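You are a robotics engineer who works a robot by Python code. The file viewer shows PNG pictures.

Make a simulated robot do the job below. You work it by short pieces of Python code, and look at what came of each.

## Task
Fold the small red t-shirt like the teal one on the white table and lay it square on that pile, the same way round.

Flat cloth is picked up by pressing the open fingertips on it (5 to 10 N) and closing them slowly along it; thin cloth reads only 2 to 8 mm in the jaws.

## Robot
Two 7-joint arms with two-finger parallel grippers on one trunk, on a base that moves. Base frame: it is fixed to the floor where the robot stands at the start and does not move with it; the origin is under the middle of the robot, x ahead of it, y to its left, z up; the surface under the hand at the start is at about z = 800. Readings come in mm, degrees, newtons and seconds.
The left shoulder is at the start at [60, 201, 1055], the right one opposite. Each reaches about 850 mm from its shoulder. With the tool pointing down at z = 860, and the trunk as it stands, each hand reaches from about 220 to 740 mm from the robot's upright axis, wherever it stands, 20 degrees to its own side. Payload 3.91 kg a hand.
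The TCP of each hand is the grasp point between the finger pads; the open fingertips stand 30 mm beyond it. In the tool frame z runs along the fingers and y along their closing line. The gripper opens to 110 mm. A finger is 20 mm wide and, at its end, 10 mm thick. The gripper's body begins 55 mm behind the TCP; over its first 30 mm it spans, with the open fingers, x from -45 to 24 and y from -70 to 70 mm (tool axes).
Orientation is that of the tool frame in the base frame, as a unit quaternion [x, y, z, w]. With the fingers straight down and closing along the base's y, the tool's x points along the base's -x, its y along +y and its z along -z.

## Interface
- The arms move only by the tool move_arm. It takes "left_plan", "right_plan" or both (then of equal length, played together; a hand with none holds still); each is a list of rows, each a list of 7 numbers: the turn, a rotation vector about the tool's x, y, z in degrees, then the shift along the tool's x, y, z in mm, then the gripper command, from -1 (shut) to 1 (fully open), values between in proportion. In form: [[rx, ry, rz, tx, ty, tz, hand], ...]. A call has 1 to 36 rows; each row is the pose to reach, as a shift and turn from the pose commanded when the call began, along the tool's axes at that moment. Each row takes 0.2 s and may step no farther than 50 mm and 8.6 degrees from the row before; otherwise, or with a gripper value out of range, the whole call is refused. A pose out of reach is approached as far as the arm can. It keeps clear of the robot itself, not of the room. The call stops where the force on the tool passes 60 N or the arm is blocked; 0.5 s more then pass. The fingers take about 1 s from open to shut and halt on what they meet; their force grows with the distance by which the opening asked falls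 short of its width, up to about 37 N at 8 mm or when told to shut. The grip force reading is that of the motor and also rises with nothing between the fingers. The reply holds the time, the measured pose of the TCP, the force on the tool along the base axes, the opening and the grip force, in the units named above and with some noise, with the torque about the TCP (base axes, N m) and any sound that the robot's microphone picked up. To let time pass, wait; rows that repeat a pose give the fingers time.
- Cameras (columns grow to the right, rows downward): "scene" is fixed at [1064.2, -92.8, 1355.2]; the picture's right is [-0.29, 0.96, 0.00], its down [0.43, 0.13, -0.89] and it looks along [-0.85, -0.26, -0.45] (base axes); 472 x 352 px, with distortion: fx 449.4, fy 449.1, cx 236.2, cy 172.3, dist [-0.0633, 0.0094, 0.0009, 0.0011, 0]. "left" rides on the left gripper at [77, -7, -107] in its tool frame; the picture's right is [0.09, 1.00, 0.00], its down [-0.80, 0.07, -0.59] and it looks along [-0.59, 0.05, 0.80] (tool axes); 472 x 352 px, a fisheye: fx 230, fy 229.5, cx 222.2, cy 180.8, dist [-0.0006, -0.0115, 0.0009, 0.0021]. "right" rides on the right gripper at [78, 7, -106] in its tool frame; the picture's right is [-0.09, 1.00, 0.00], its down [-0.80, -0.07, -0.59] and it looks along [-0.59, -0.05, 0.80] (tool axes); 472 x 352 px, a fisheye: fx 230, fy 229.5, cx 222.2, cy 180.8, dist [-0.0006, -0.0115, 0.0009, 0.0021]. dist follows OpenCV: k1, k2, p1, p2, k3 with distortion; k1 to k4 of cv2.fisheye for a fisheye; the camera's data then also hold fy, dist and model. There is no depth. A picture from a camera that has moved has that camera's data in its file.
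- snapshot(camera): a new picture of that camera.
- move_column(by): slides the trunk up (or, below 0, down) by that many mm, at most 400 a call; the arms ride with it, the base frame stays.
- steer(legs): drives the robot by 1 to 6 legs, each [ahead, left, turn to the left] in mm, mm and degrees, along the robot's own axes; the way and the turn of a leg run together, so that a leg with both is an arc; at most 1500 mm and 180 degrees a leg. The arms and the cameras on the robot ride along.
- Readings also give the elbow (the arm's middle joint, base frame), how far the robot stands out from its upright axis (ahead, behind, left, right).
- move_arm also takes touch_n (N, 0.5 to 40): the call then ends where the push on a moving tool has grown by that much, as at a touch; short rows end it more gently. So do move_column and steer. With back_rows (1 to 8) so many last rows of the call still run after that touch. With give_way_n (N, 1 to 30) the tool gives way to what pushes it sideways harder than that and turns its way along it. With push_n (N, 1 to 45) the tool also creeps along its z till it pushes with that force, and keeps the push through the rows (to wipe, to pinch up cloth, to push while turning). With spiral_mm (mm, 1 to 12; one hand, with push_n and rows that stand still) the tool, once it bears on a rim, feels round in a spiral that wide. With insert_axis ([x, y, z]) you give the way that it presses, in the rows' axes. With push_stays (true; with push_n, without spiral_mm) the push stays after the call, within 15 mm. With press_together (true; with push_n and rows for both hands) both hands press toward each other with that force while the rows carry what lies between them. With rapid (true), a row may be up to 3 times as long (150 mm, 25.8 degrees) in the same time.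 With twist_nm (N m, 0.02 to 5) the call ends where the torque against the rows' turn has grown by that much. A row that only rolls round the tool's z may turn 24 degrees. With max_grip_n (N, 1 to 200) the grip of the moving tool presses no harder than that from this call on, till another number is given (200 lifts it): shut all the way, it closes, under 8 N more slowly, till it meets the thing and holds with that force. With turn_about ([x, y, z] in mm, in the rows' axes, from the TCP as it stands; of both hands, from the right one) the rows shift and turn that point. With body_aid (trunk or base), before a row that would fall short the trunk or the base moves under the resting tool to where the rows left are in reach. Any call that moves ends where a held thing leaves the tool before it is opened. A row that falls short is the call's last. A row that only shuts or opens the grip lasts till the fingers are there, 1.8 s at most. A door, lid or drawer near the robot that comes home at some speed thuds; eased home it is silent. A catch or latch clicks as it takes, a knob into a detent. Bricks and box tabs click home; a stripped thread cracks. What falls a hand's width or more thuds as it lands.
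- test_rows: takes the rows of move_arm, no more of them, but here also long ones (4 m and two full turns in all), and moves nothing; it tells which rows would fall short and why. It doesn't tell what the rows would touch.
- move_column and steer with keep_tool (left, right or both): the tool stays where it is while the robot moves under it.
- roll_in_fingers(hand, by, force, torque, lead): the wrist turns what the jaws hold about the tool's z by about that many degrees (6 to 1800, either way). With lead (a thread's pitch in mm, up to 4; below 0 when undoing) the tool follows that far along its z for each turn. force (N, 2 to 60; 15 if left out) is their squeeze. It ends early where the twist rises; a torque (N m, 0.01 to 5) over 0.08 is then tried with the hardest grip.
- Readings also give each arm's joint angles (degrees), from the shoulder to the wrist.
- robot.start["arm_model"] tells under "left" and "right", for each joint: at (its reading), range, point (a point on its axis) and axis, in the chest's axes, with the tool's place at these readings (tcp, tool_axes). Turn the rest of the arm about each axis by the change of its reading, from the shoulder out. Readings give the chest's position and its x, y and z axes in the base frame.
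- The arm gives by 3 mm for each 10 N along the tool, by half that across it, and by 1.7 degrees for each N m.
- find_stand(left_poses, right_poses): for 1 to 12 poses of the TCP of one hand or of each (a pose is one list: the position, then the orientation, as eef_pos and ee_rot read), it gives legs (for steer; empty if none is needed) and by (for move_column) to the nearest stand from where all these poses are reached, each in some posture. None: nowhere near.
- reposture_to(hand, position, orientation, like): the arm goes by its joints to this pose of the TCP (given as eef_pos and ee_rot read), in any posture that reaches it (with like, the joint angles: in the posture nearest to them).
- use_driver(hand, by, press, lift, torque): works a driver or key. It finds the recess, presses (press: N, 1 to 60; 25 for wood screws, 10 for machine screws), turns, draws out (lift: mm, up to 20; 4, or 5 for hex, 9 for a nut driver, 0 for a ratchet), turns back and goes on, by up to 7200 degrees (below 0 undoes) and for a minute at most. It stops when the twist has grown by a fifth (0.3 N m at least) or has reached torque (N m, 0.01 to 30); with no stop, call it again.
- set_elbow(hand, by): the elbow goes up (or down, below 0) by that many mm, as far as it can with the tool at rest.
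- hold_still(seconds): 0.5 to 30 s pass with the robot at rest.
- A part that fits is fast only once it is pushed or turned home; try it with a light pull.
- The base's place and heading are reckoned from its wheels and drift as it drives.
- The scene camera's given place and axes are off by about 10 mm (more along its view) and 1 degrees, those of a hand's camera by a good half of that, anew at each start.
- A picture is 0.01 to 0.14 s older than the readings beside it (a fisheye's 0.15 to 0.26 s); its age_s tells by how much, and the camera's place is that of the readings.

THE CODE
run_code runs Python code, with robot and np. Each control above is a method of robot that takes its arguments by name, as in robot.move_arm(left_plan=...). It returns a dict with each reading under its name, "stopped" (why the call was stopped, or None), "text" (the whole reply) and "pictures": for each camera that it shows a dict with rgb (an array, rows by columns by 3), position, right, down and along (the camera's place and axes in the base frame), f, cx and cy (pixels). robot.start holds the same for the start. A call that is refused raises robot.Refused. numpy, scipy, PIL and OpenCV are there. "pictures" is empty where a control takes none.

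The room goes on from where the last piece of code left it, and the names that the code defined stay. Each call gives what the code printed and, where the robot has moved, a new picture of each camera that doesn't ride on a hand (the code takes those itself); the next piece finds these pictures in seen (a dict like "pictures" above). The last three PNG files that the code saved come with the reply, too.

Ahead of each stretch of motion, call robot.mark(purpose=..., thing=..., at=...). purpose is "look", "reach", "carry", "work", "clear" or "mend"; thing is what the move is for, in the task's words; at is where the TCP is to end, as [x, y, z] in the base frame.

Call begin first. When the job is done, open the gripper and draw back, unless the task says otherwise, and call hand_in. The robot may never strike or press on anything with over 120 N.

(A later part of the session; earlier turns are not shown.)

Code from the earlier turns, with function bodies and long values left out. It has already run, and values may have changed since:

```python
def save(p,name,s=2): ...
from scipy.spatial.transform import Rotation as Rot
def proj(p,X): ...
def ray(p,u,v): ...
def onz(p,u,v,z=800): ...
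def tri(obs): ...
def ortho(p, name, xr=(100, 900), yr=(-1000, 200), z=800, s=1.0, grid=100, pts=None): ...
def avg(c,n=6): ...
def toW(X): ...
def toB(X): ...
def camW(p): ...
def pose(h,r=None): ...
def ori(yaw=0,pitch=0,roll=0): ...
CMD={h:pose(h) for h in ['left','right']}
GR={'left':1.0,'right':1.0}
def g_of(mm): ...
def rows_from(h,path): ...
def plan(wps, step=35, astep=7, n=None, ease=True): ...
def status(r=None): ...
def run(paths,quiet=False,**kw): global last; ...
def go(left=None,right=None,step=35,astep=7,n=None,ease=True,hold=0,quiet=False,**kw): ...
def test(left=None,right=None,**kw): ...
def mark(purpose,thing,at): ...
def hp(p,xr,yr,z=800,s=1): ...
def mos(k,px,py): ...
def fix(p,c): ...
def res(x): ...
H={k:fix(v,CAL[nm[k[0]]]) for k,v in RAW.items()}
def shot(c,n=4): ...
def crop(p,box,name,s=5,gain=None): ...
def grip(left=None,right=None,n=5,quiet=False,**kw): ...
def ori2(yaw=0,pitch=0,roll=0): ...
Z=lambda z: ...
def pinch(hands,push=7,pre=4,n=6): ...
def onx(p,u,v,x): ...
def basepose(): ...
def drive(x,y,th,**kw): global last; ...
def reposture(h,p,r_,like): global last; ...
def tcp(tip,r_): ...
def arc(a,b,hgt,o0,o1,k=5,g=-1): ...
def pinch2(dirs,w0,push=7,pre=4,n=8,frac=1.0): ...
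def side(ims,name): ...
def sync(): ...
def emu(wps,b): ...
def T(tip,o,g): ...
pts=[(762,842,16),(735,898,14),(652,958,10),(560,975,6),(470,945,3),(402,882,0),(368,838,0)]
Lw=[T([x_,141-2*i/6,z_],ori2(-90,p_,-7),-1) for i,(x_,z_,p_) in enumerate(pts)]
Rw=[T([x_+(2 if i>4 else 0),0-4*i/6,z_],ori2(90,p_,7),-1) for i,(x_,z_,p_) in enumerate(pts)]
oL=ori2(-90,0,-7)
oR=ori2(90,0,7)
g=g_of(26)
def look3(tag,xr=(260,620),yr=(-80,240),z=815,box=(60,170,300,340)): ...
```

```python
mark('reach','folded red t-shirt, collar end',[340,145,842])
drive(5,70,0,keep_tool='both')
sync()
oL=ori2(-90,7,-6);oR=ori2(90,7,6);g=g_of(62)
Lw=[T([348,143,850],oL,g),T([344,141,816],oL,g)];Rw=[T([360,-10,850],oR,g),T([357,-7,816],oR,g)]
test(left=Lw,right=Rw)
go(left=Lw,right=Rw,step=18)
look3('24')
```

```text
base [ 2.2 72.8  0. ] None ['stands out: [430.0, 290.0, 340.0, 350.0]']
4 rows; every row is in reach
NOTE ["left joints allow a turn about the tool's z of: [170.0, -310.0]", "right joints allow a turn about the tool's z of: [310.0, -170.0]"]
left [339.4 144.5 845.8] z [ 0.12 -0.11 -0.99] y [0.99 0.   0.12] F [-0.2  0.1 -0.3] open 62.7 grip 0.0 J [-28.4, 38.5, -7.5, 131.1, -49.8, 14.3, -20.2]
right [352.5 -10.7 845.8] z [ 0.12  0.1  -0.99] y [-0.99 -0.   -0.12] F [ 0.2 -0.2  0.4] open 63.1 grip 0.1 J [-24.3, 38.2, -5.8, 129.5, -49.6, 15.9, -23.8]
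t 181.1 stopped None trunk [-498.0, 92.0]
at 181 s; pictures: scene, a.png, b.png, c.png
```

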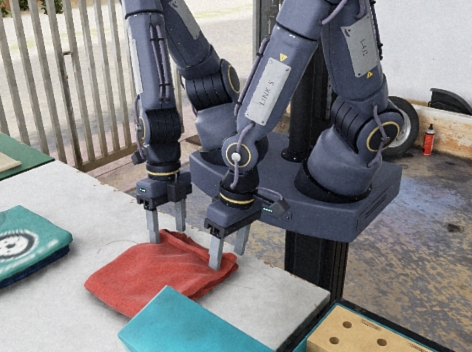

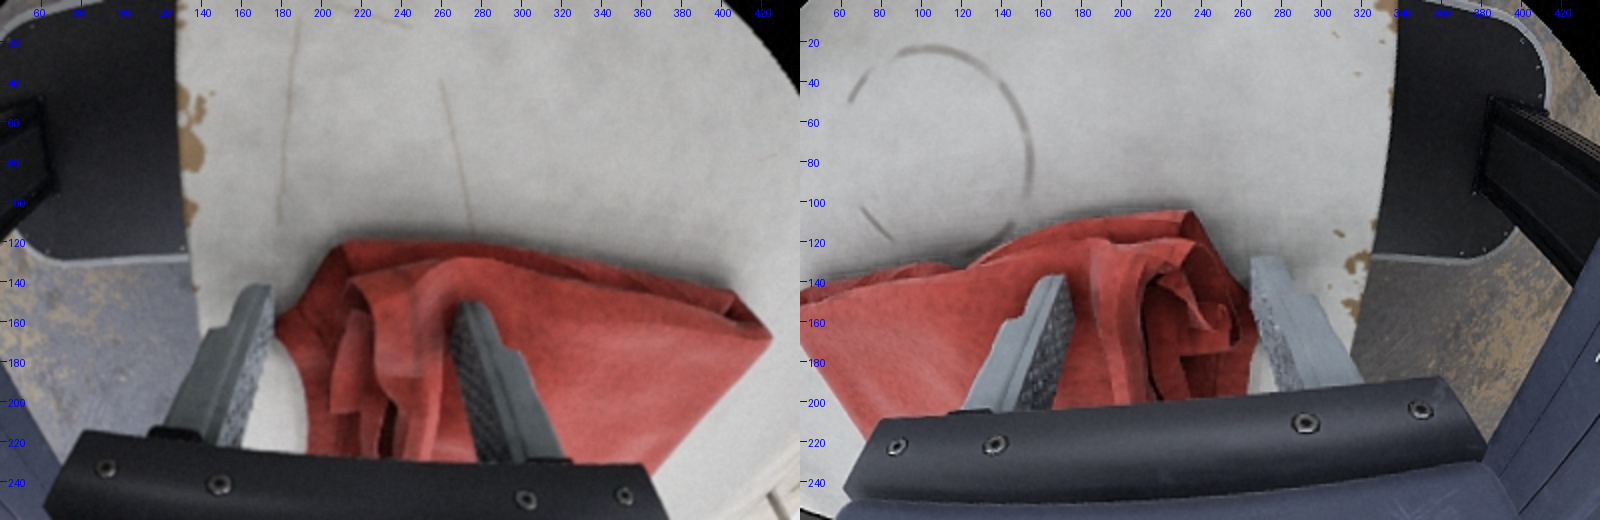

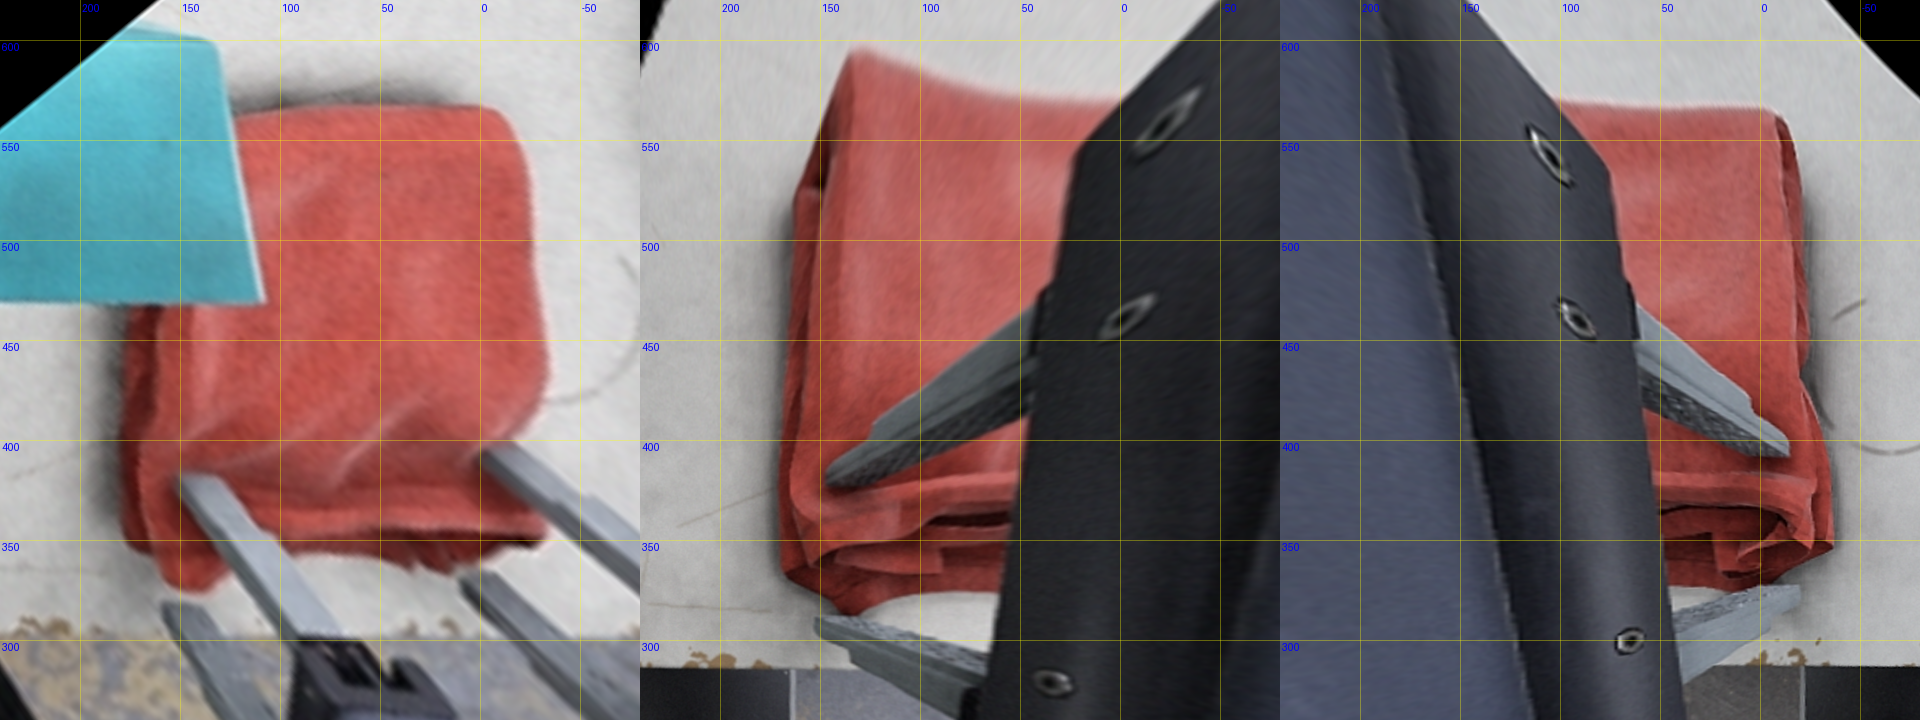

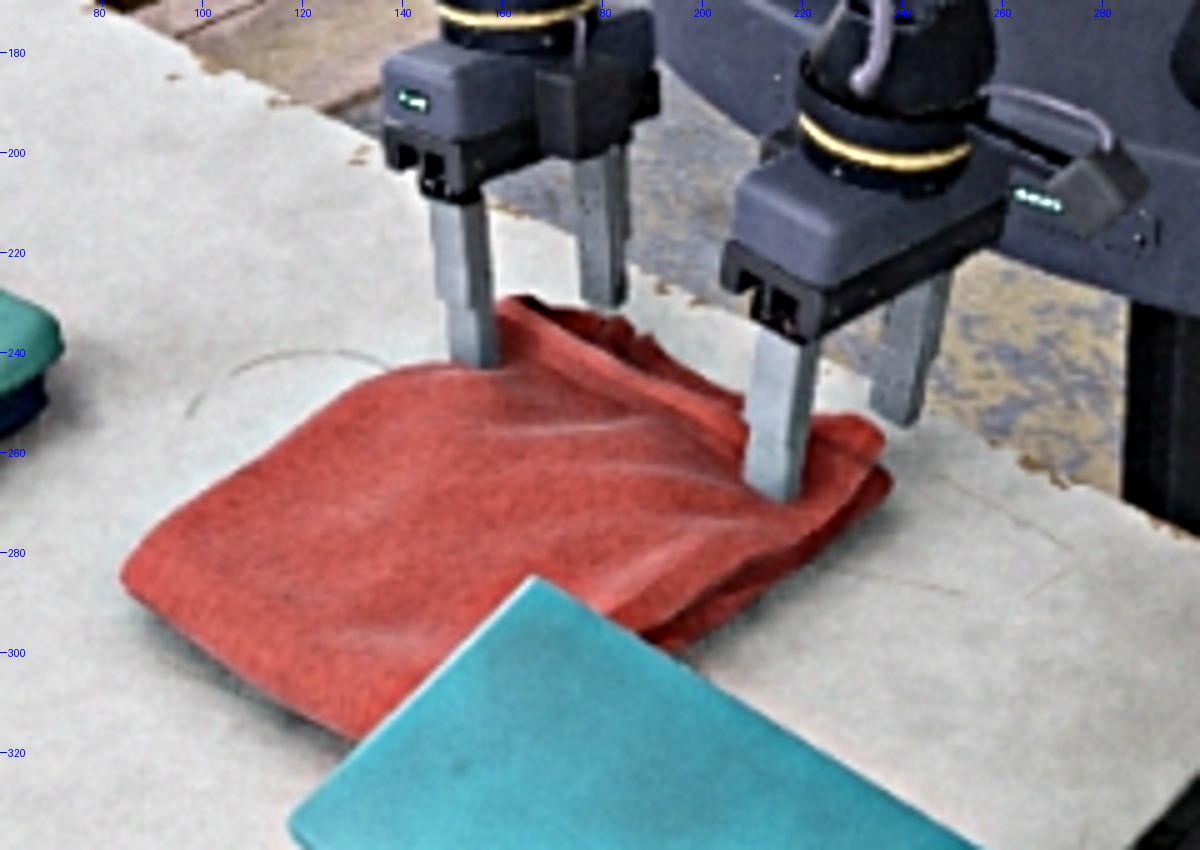

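```python
sync()
pl={}
for h,yaw,roll in (('left',-90,-6),('right',90,6)):
    p,r_=CMD[h]; tip=p+30*r_.apply([0,0,1]); rows=[(p,r_,GR[h])]*7; n=11
    for i in range(1,n+1):
        w=62+(18-62)*i/n; o=ori2(yaw,7+4*i/n,roll); rows.append((tcp(tip+[(62-w)/2,0,0],o),o,g_of(w)))
    rows+=[(tcp(tip+[s_,0,0],o),o,-1) for s_ in (24,25,25,25)]
    pl[h]=rows
run(pl,push_n=9)
look3('25')
```

```text
NOTE ["left joints allow a turn about the tool's z of: [180.0, -310.0]", "right joints allow a turn about the tool's z of: [310.0, -170.0]"]
left [363.3 142.6 835.7] z [ 0.19 -0.1  -0.98] y [ 0.98 -0.    0.19] F [-2.1 -0.1  9.3] open 8.0 grip 26.1 J [-35.2, 42.8, -16.8, 129.2, -53.9, 7.1, -16.1]
right [377.   -8.6 835.7] z [ 0.19  0.11 -0.98] y [-0.98 -0.   -0.19] F [-1.5  0.3  8.7] open 8.7 grip 25.4 J [-29.3, 41.9, -13.3, 127.3, -53.6, 9.4, -19.9]
t 185.7 stopped None trunk [-498.0, 92.0]
at 186 s; pictures: scene, a.png, b.png, c.png
```

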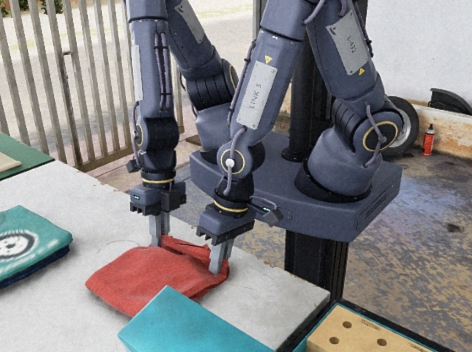

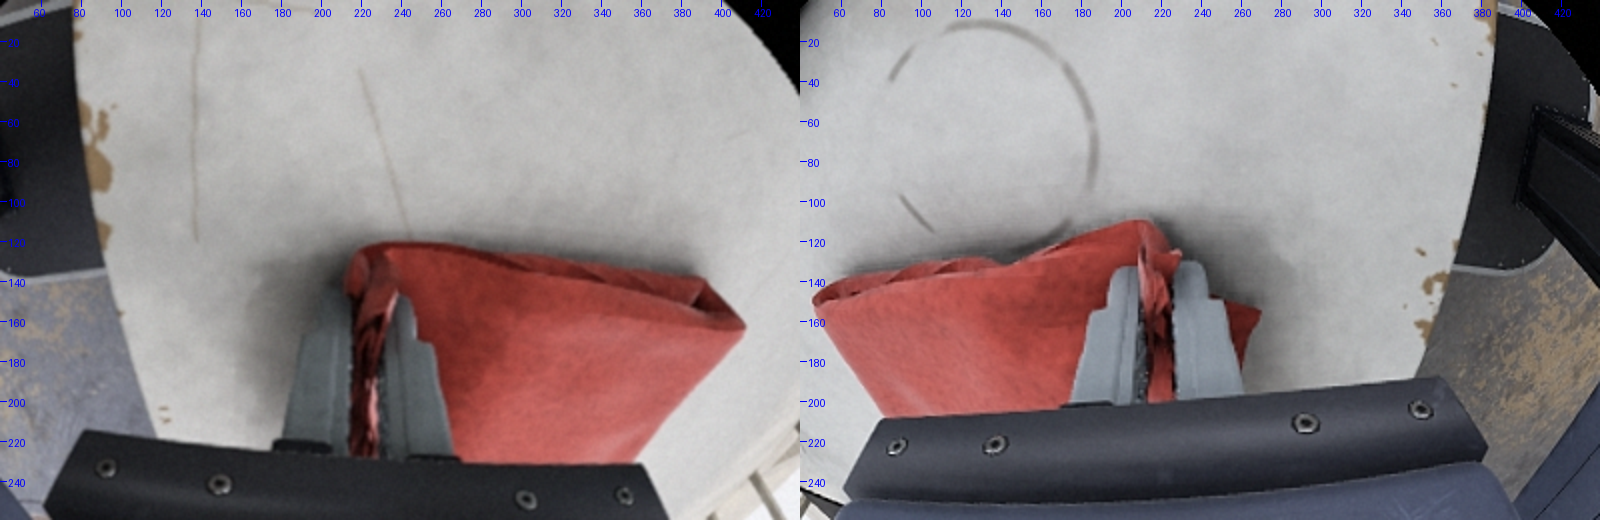

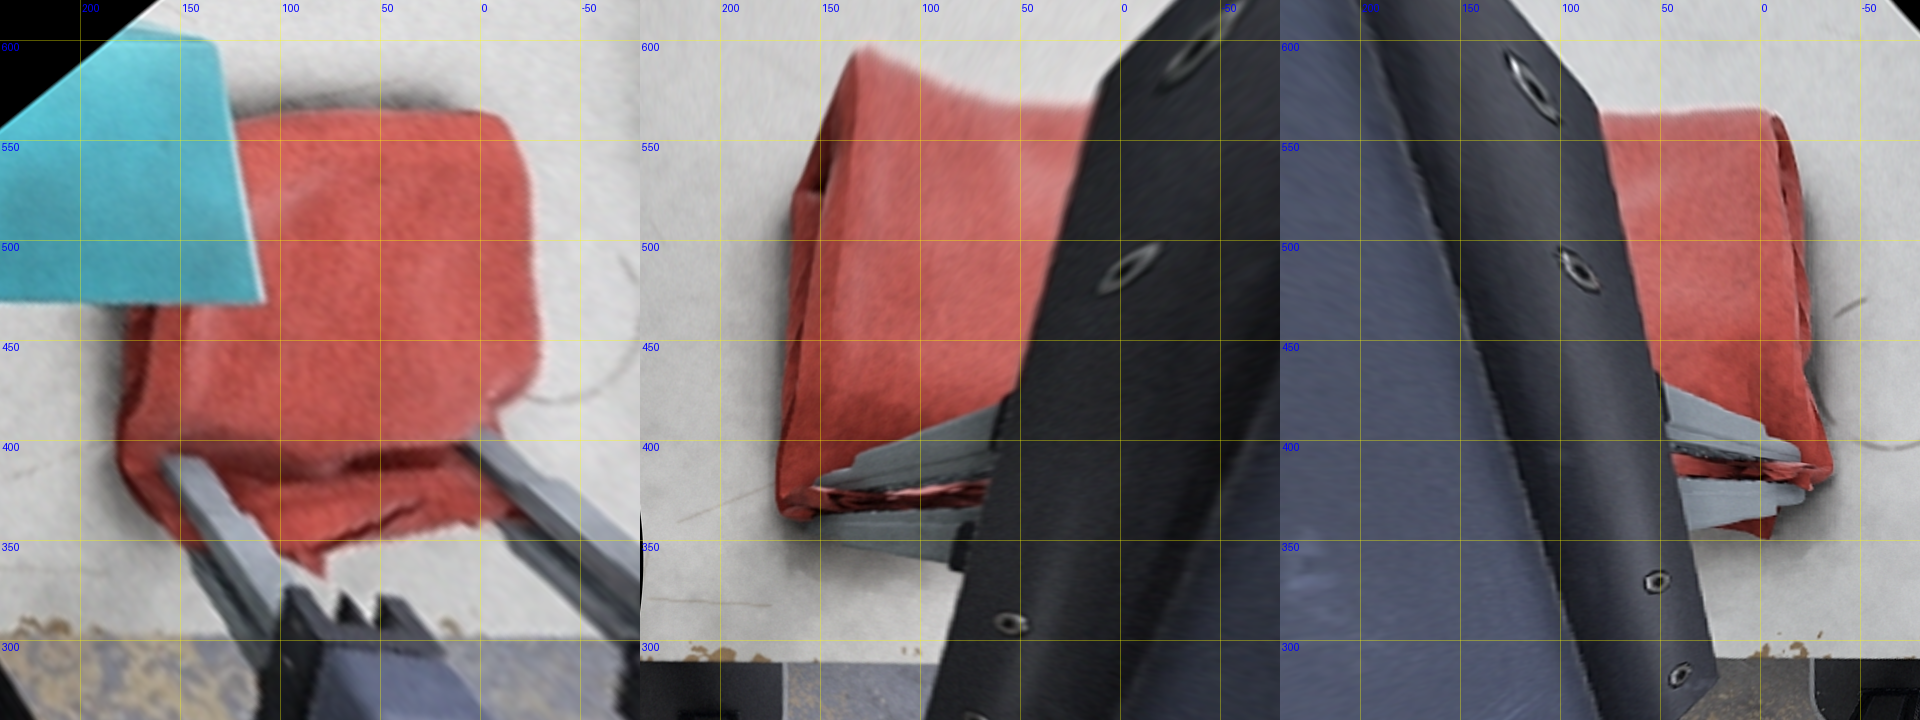

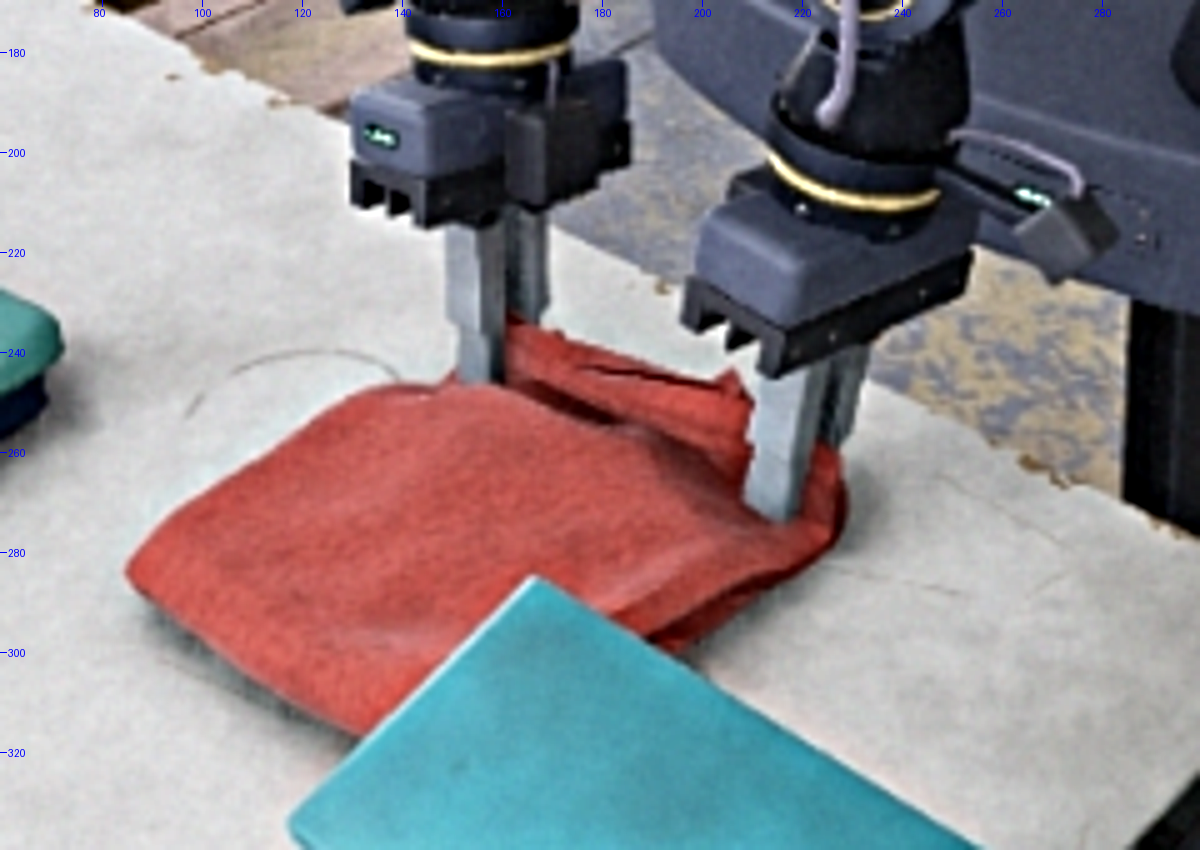

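```python
def tipof(h): return CMD[h][0]+30*CMD[h][1].apply([0,0,1])
print(tipof('left'),tipof('right'))
mark('carry','folded red t-shirt',[520,140,1110])
go(left=[T([374,140,835],ori2(-90,8,-6),-1),T([400,140,890],ori2(-90,4,-6),-1)],right=[T([387,-6,835],ori2(90,8,6),-1),T([408,-7,890],ori2(90,4,6),-1)],step=20)
look3('26')
```

```text
[369.08914395 139.44351397 806.4330181 ] [382.69084567  -5.35149554 806.42647102]
NOTE ["left joints allow a turn about the tool's z of: [150.0, -300.0]", "right joints allow a turn about the tool's z of: [300.0, -150.0]"]
left [399.2 142.9 917.6] z [ 0.07 -0.1  -0.99] y [ 1.   -0.    0.07] F [-0.1 -0.6 -0.5] open 7.6 grip 24.8 J [-12.8, 31.5, 10.8, 116.5, -33.3, 39.2, -41.5]
right [406.6 -11.1 917.4] z [ 0.06  0.11 -0.99] y [-1.    0.   -0.06] F [ 0.3  0.4 -0.1] open 8.4 grip 24.0 J [-10.1, 31.2, 11.4, 115.7, -33.0, 39.6, -43.9]
t 187.8 stopped None trunk [-498.0, 92.0]
at 188 s; pictures: scene, a.png, b.png, c.png
```

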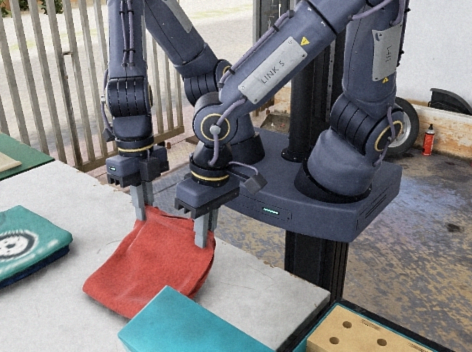

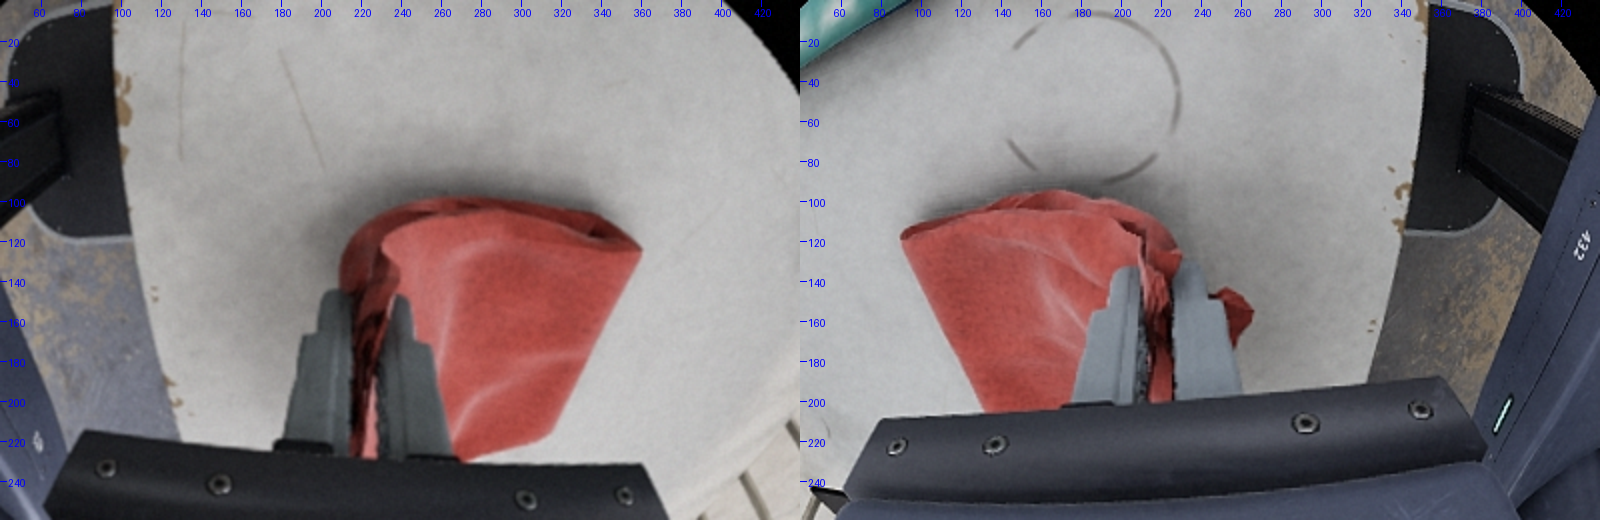

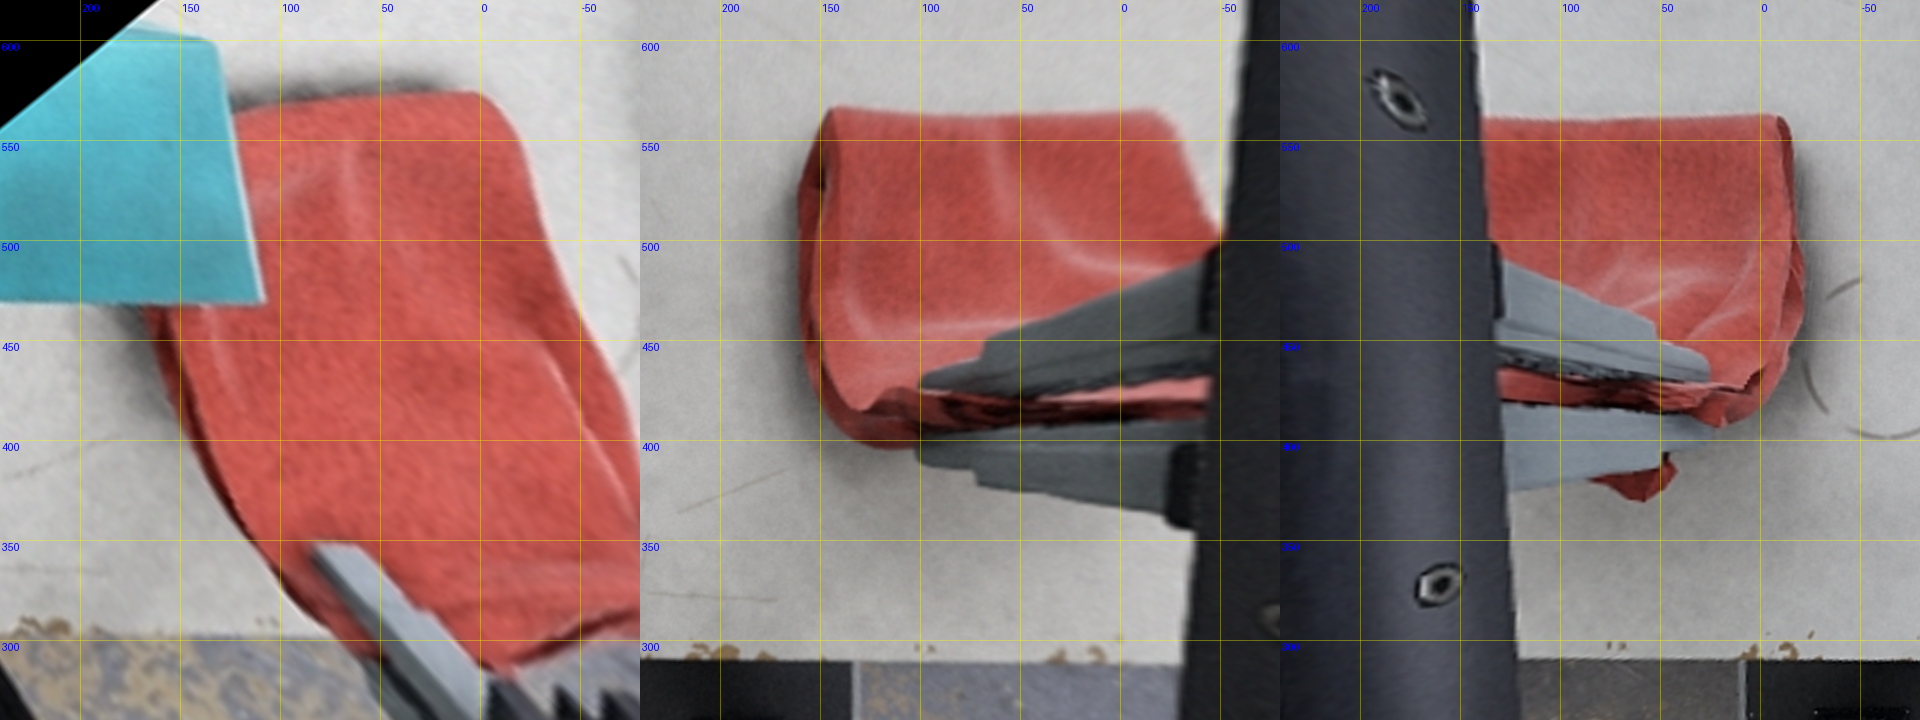

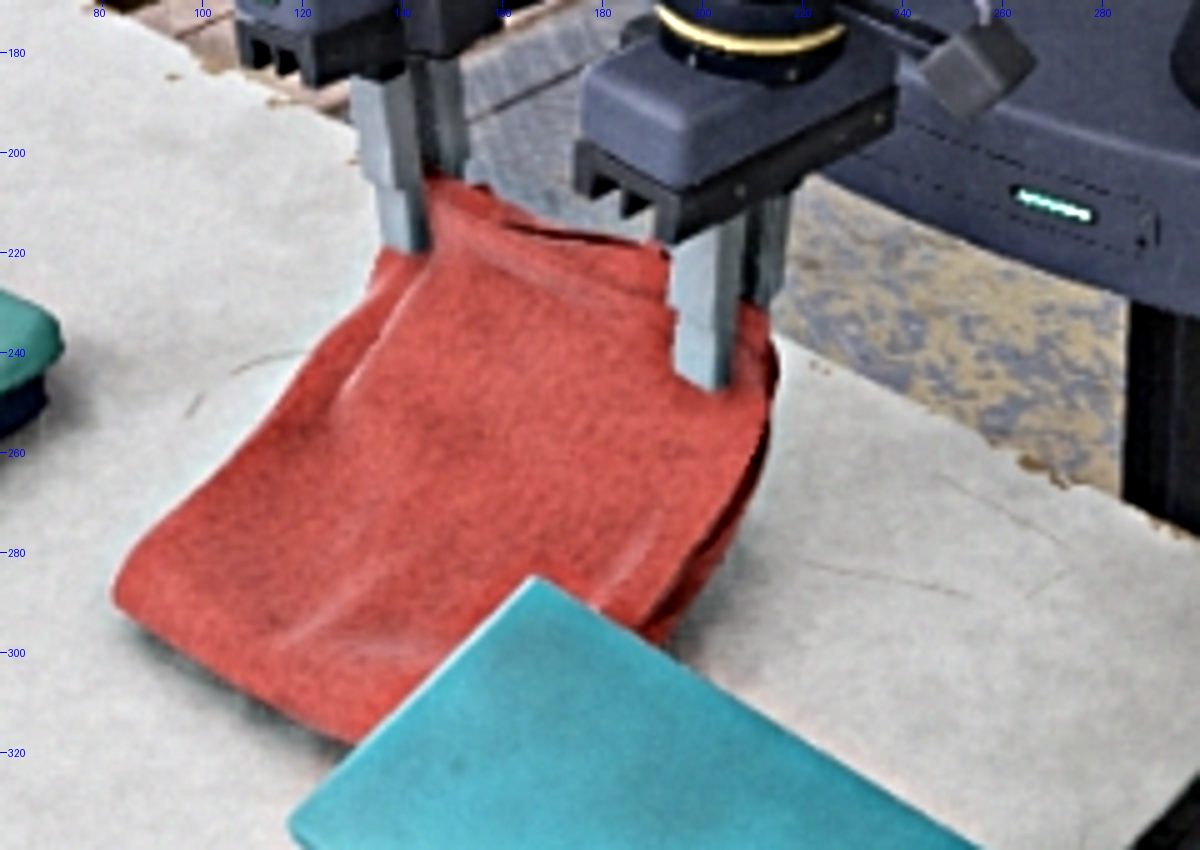

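```python
sync()
def pair(c,yaw,lean=0,pl=-6,pr=6,g=-1,dl=(-7,70),dr=(7,-76)):
    # c: tip point on the bundle's middle line; yaw: turn of the bundle; offsets as when it hung (dz, lateral)
    R=Rot.from_euler('z',yaw,degrees=True); out=[]
    for yw,rl,d in ((-90,pl,dl),(90,pr,dr)):
        o=R*ori2(yw,-lean,rl); out.append(T(np.asarray(c,float)+R.apply([0,d[1],0]),o,g))
    return out
def lay_wps(pl,pr,lean=20):
    cs=[((596,-140,1060),0),((596,-143,1015),3),((598,-215,990),8),((601,-275,925),14),((603,-305,850),lean)]
    return [pair(c,-87,l,pl,pr) for c,l in cs]
def emu_plan(b,pl,pr,lean):
    W=[pair((500,70,1080),0)]
    cur=basepose()
    L=[W[0][0]];Rr=[W[0][1]]
    lw=lay_wps(pl,pr,lean); le=emu([w[0] for w in lw],b); re=emu([w[1] for w in lw],b)
    c1=(le[0][0]+re[0][0])/2; mid=pair(((500+c1[0])/2,(70+c1[1])/2,1075),(-87-b[2])/2,0,(pl-6)/2,(pr+6)/2)
    return L+[mid[0]]+le,Rr+[mid[1]]+re
for b in [(20,-120,-35),(30,-180,-30),(45,-240,-20),(10,-60,-45)]:
    for pl_,pr_,ln in [(-2,14,15),(-6,8,20)]:
        L_,R_=emu_plan(b,pl_,pr_,ln); print(b,pl_,pr_,ln,end=' '); test(left=L_,right=R_)
```

```text
(20, -120, -35) -2 14 15 28 rows; every row is in reach
(20, -120, -35) -6 8 20 28 rows; every row is in reach
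(30, -180, -30) -2 14 15 28 rows; every row is in reach
(30, -180, -30) -6 8 20 28 rows; every row is in reach
(45, -240, -20) -2 14 15 27 rows; every row is in reach
(45, -240, -20) -6 8 20 27 rows; every row is in reach
(10, -60, -45) -2 14 15 29 rows; every row is in reach
(10, -60, -45) -6 8 20 29 rows; left hand would fall short: row 29 (row 29: joint 4 at its end (1 is at the shoulder); short by 7.0 mm and 1.0 degrees; no clear posture reaches the last pose from here; it does with the base 100.0 mm ahead and 0.0 to the left; it does with the tool turned by [-5.0, -14.0, -3.0] degrees about the base axes; with body_aid the robot looks for a place from which the rows are in reach)
at 188 s; pictures: scene
```

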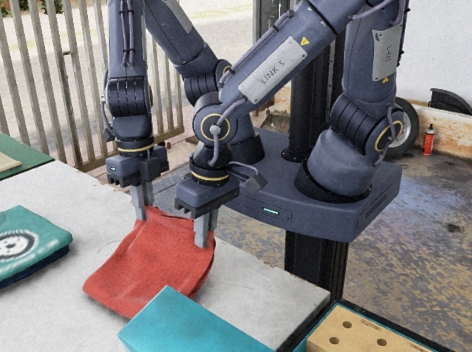

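```python
B=(28,-150,-31)
W1=[pair((450,66,950),0),pair((500,50,1020),-10),pair((505,-50,1072),-42)]
L_=[w[0] for w in W1];R_=[w[1] for w in W1]
test(left=L_,right=R_)
c0=basepose()
Ls=list(L_);Rs=list(R_)
for s_ in (0.25,0.5,0.75,1):
    b=c0+(np.array(B)-c0)*s_; Ls+=emu([L_[-1]],b); Rs+=emu([R_[-1]],b)
lw=lay_wps(-4,10,20); Ls+=emu([w[0] for w in lw],B); Rs+=emu([w[1] for w in lw],B)
test(left=Ls,right=Rs)
```

```text
11 rows; every row is in reach
42 rows; every row is in reach
at 188 s; pictures: scene
```

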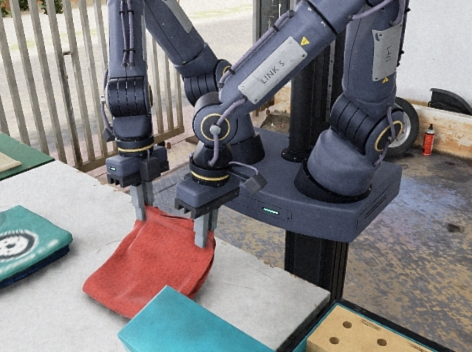

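```python
def pair(c,yaw,phi,lean=0,pl=-6,pr=6,g=-1,sep=(71,-77),st=7):
    R=Rot.from_euler('z',yaw,degrees=True); out=[]; d=np.array([np.cos(np.radians(phi)),0,-np.sin(np.radians(phi))])
    for yw,rl,y_,s_ in ((-90,pl,sep[0],-st),(90,pr,sep[1],st)):
        o=R*ori2(yw,-lean,rl); out.append(T(np.asarray(c,float)+R.apply(np.array([0,y_,0])+s_*d),o,g))
    return out
W1=[pair((452,69,950),0,55),pair((500,60,1020),-5,85),pair((505,-50,1075),-42,90)]
mark('carry','folded red t-shirt',[596,-140,1090])
go(left=[w[0] for w in W1],right=[w[1] for w in W1],step=24,astep=5)
a=crop(shot('scene',1),(0,30,260,300),None,3,1.3)
drive(*B,keep_tool='both'); status()
H['s27']=shot('scene',1);H['l27']=shot('left',2);H['r27']=shot('right',2)
side([a,crop(H['s27'],(0,30,260,300),None,3,1.3)],'a.png')
side([crop(H[k],(0,0,472,260),None,2) for k in ('l27','r27')],'b.png')
```

```text
NOTE ["left joints allow a turn about the tool's z of: [80.0, -280.0]", "right joints allow a turn about the tool's z of: [210.0, -150.0]"]
left [ 554.4    5.9 1111.4] z [-0.07 -0.08 -0.99] y [ 0.75 -0.66  0.  ] F [-0.6 -0.9 -0.7] open 7.6 grip 23.7 J [-26.0, 58.7, 23.4, 36.4, -29.3, 100.1, -92.0]
right [ 451.  -110.2 1097.4] z [ 0.07  0.08 -0.99] y [-0.75  0.67  0.  ] F [1.  0.5 0.2] open 8.0 grip 22.2 J [-7.0, 14.2, 8.1, 93.8, -18.9, 73.1, -28.3]
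t 191.6 stopped None trunk [-498.0, 92.0]
base [  37.5 -141.1  -31. ] None ['stands out: [430.0, 290.0, 520.0, 300.0]']
left [ 559.6   14.2 1111.3] z [-0.07 -0.09 -0.99] y [ 0.74 -0.67  0.  ] F [-0.9 -0.9 -0.8] open 7.6 grip 24.5 J [28.5, 3.5, 7.7, 89.0, -13.8, 83.5, -120.6]
right [ 455.7 -101.7 1097.9] z [ 0.07  0.08 -0.99] y [-0.74  0.67 -0.  ] F [1.  0.5 0.1] open 8.0 grip 22.7 J [-51.3, 54.8, 21.0, 58.4, -24.3, 82.6, -7.3]
t 197.0 stopped None trunk [-498.0, 92.0]
at 198 s; pictures: scene, a.png, b.png
```

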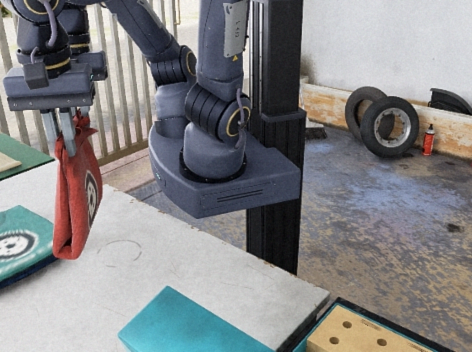

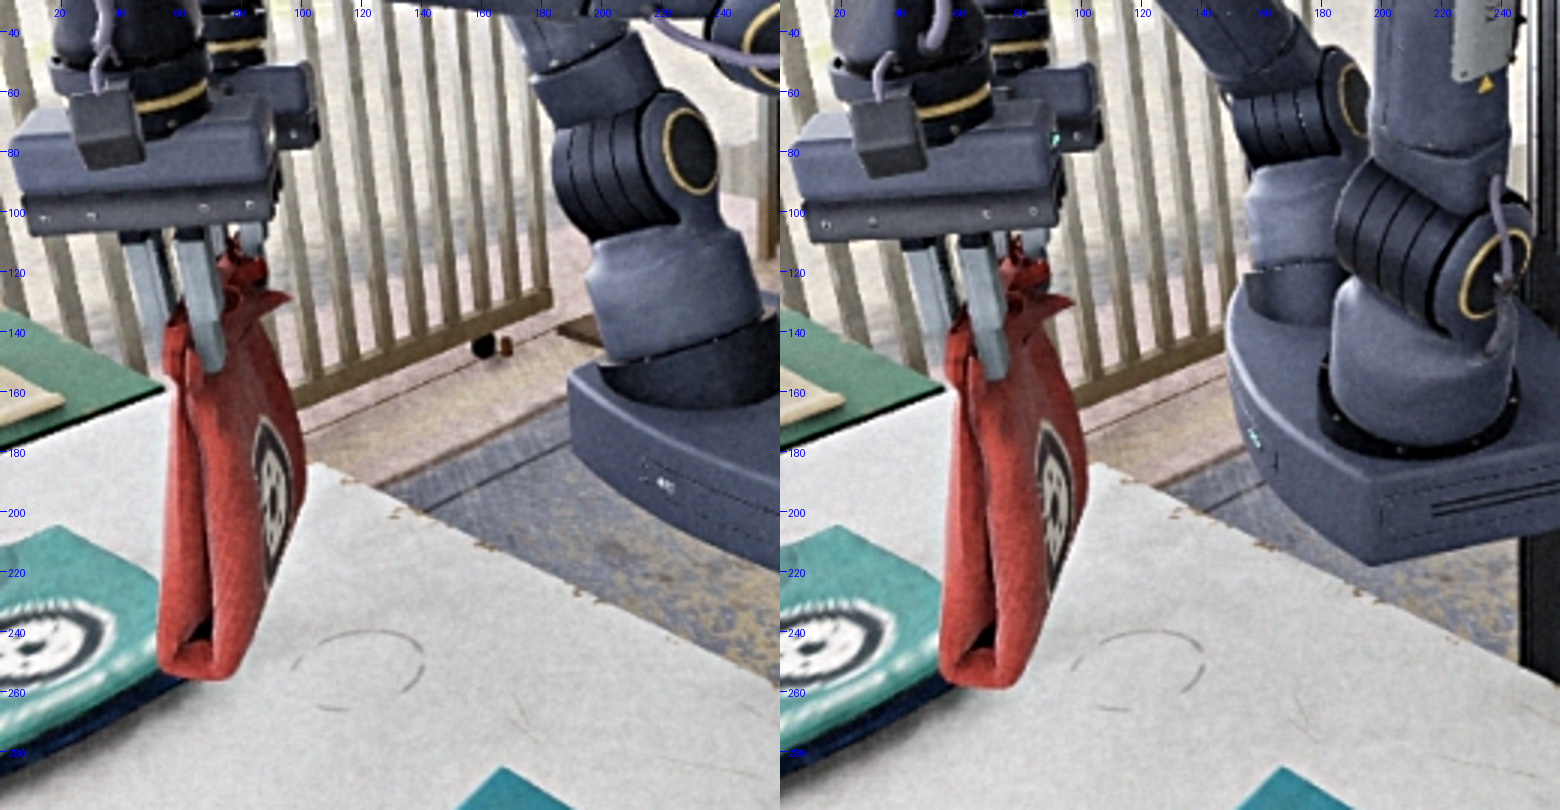

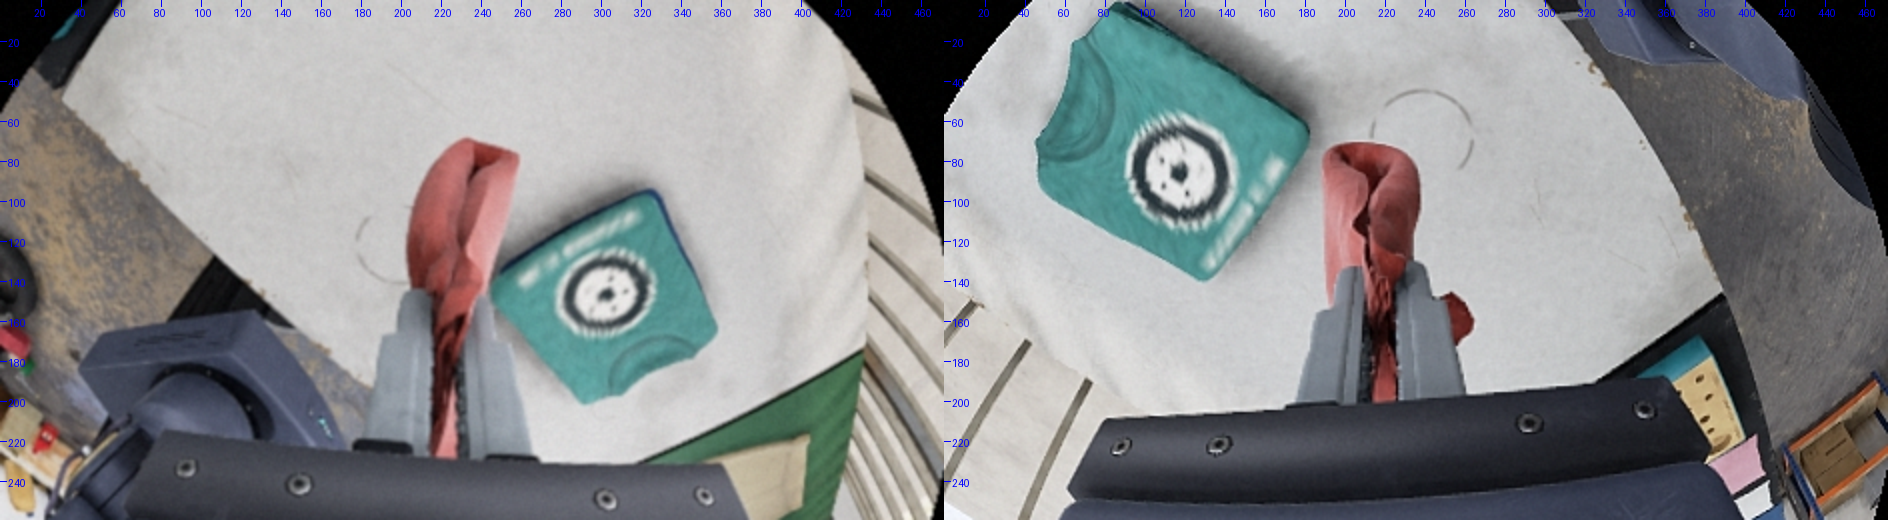

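```python
side([ortho(H[k],None,xr=(460,740),yr=(-400,-90),z=828,s=2.5,grid=50) for k in ('l27','r27')],'a.png')
print('print centre',tri([(H['l27'],302,147),(H['r27'],116.5,85.5)]))
print('bottom left',tri([(H['l27'],245,71),(H['s27'],66,258)]))
print(tipof('left'),tipof('right'))
```

```text
print centre (array([ 595.21346269, -211.31554699,  833.99061388]), [2.0, 2.0])
bottom left (array([588.44285413,   1.27549446, 895.04851856]), [0.7, 0.7])
[ 557.39847338   11.66161281 1081.48660263] [ 457.88010631  -99.49511275 1068.06216735]
at 198 s; pictures: a.png
```

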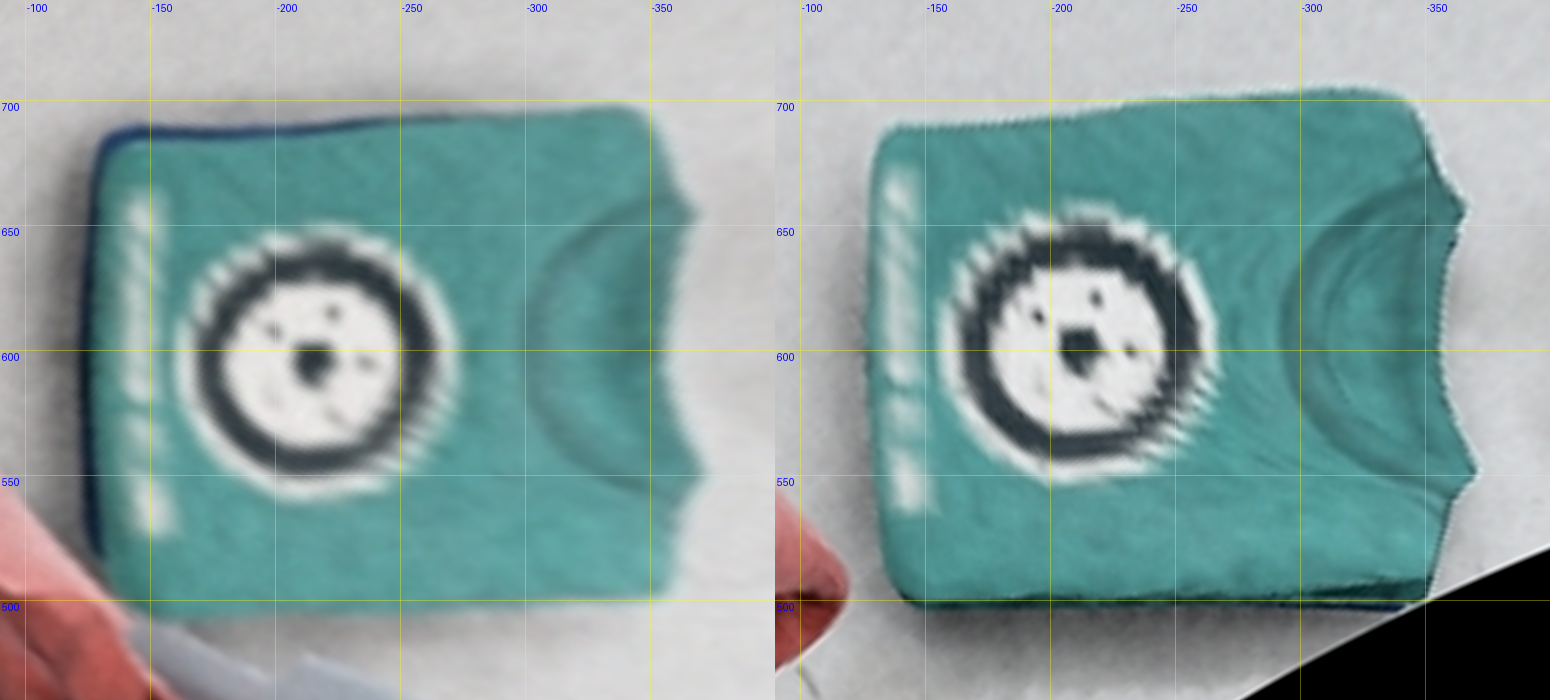

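```python
sync()
W2=[pair((555,-75,1062),-66,90,0,-5,8),pair((592,-104,1034),-87.5,90,0,-4,10)]
test(left=[w[0] for w in W2],right=[w[1] for w in W2])
mark('carry','folded red t-shirt onto the pile',[600,-305,880])
go(left=[w[0] for w in W2],right=[w[1] for w in W2],step=20,astep=4.5,hold=2)
def lookp(tag):
    for c in ('left','right','scene'): H[c[0]+tag]=shot(c,2)
    side([crop(H[k+tag],(60,0,420,230),None,2) for k in 'lr'],'a.png')
    crop(H['s'+tag],(0,100,160,320),'c.png',4,1.3)
lookp('28')
```

```text
8 rows; every row is in reach
NOTE ["left joints allow a turn about the tool's z of: [30.0, -250.0]", "right joints allow a turn about the tool's z of: [160.0, -220.0]"]
left [ 664.7 -101.8 1071.7] z [-0.07 -0.   -1.  ] y [ 0.04 -1.    0.  ] F [-1.2 -0.1 -0.6] open 7.6 grip 24.5 J [18.9, 29.5, 15.8, 66.5, -25.8, 87.2, -149.2]
right [ 508.3 -108.2 1058.1] z [ 0.17  0.   -0.98] y [-0.05  1.   -0.  ] F [ 1.  -0.2  0.6] open 8.0 grip 22.9 J [-55.8, 60.6, 8.4, 53.9, -22.6, 75.6, 32.9]
t 202.0 stopped None trunk [-498.0, 92.0]
at 203 s; pictures: scene, a.png, c.png
```

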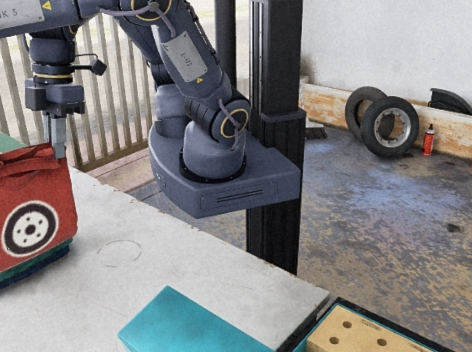

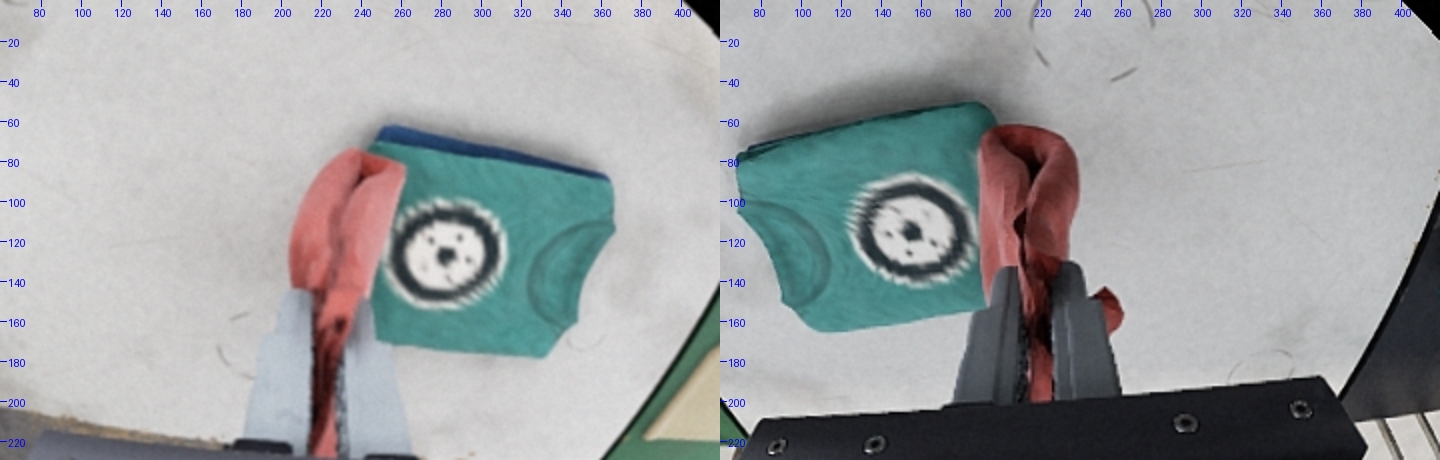

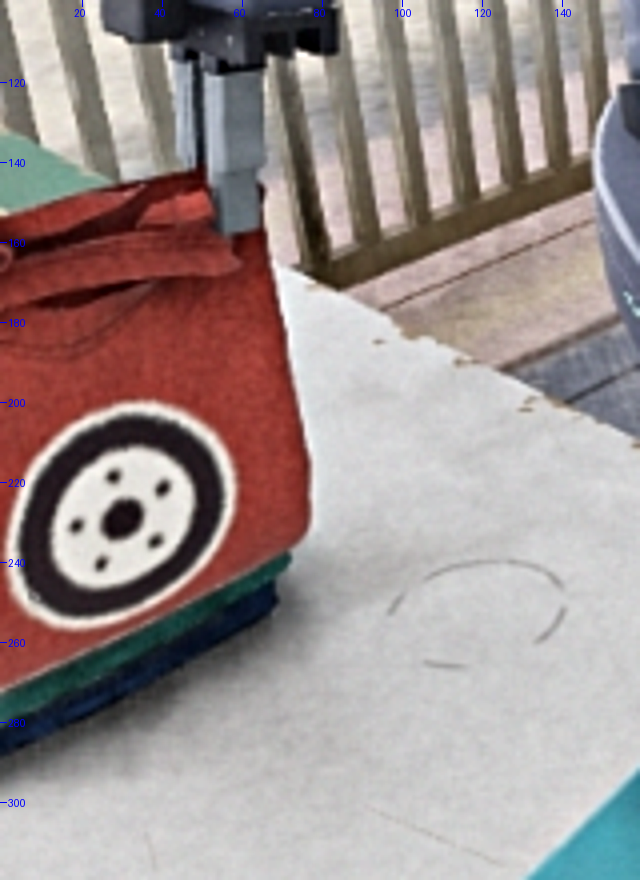

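```python
for z_ in (850,865):
    print(z_,[onz(H['l28'],*uv,z_).round() for uv in [(238,73),(261,81)]],[onz(H['r28'],*uv,z_).round() for uv in [(191,68),(228,65)]])
print(tri([(H['r28'],228,65),(H['s28'],76,233)]))
d=ray(H['s28'],30,229); print('print centre',[ (H['s28']['position']+d*(y_-H['s28']['position'][1])/d[1]).round() for y_ in (-90,-100)])
```

```text
850 [array([ 678., -121.,  850.]), array([ 672., -155.,  850.])] [array([ 517., -145.,  850.]), array([516., -95., 850.])]
865 [array([ 681., -119.,  865.]), array([ 675., -152.,  865.])] [array([ 512., -143.,  865.]), array([511., -96., 865.])]
(array([512.11079524, -96.03854631, 862.89549143]), [0.9, 0.9])
print centre [array([599., -90., 921.]), array([ 595., -100.,  914.])]
at 203 s; pictures: none, as the robot has not moved
```

```python
sync()
cs=[((592,-98,1008),90,0),((594,-140,1000),105,4),((596,-200,984),125,9),((598,-252,948),145,14),((600,-286,900),160,18),((600,-298,862),175,22)]
W3=[pair(c,-87.7,ph,l,-4,9) for c,ph,l in cs]
test(left=[w[0] for w in W3],right=[w[1] for w in W3])
go(left=[w[0] for w in W3],right=[w[1] for w in W3],step=16,hold=1)
lookp('29')
side([ortho(H[k],None,xr=(460,740),yr=(-420,-90),z=845,s=2,grid=50) for k in ('s29','l29','r29')],'b.png')
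```

```text
11 rows; every row is in reach
NOTE ["left joints allow a turn about the tool's z of: [40.0, -310.0]", "right joints allow a turn about the tool's z of: [210.0, -200.0]"]
left [ 674.9 -312.8  890. ] z [-0.08  0.37 -0.92] y [ 0.04 -0.92 -0.38] F [-1.3 -0.3  0.9] open 7.6 grip 24.8 J [-5.6, 76.5, 7.1, 28.3, -39.5, 98.1, -131.9]
right [ 517.5 -306.3  887.8] z [ 0.14  0.38 -0.91] y [-0.03  0.93  0.38] F [ 1.9 -1.7  1.7] open 7.6 grip 21.4 J [-16.7, 60.2, 16.1, 78.6, -12.9, 45.0, 3.8]
t 208.1 stopped None trunk [-498.0, 92.0]
at 209 s; pictures: scene, a.png, c.png, b.png
```

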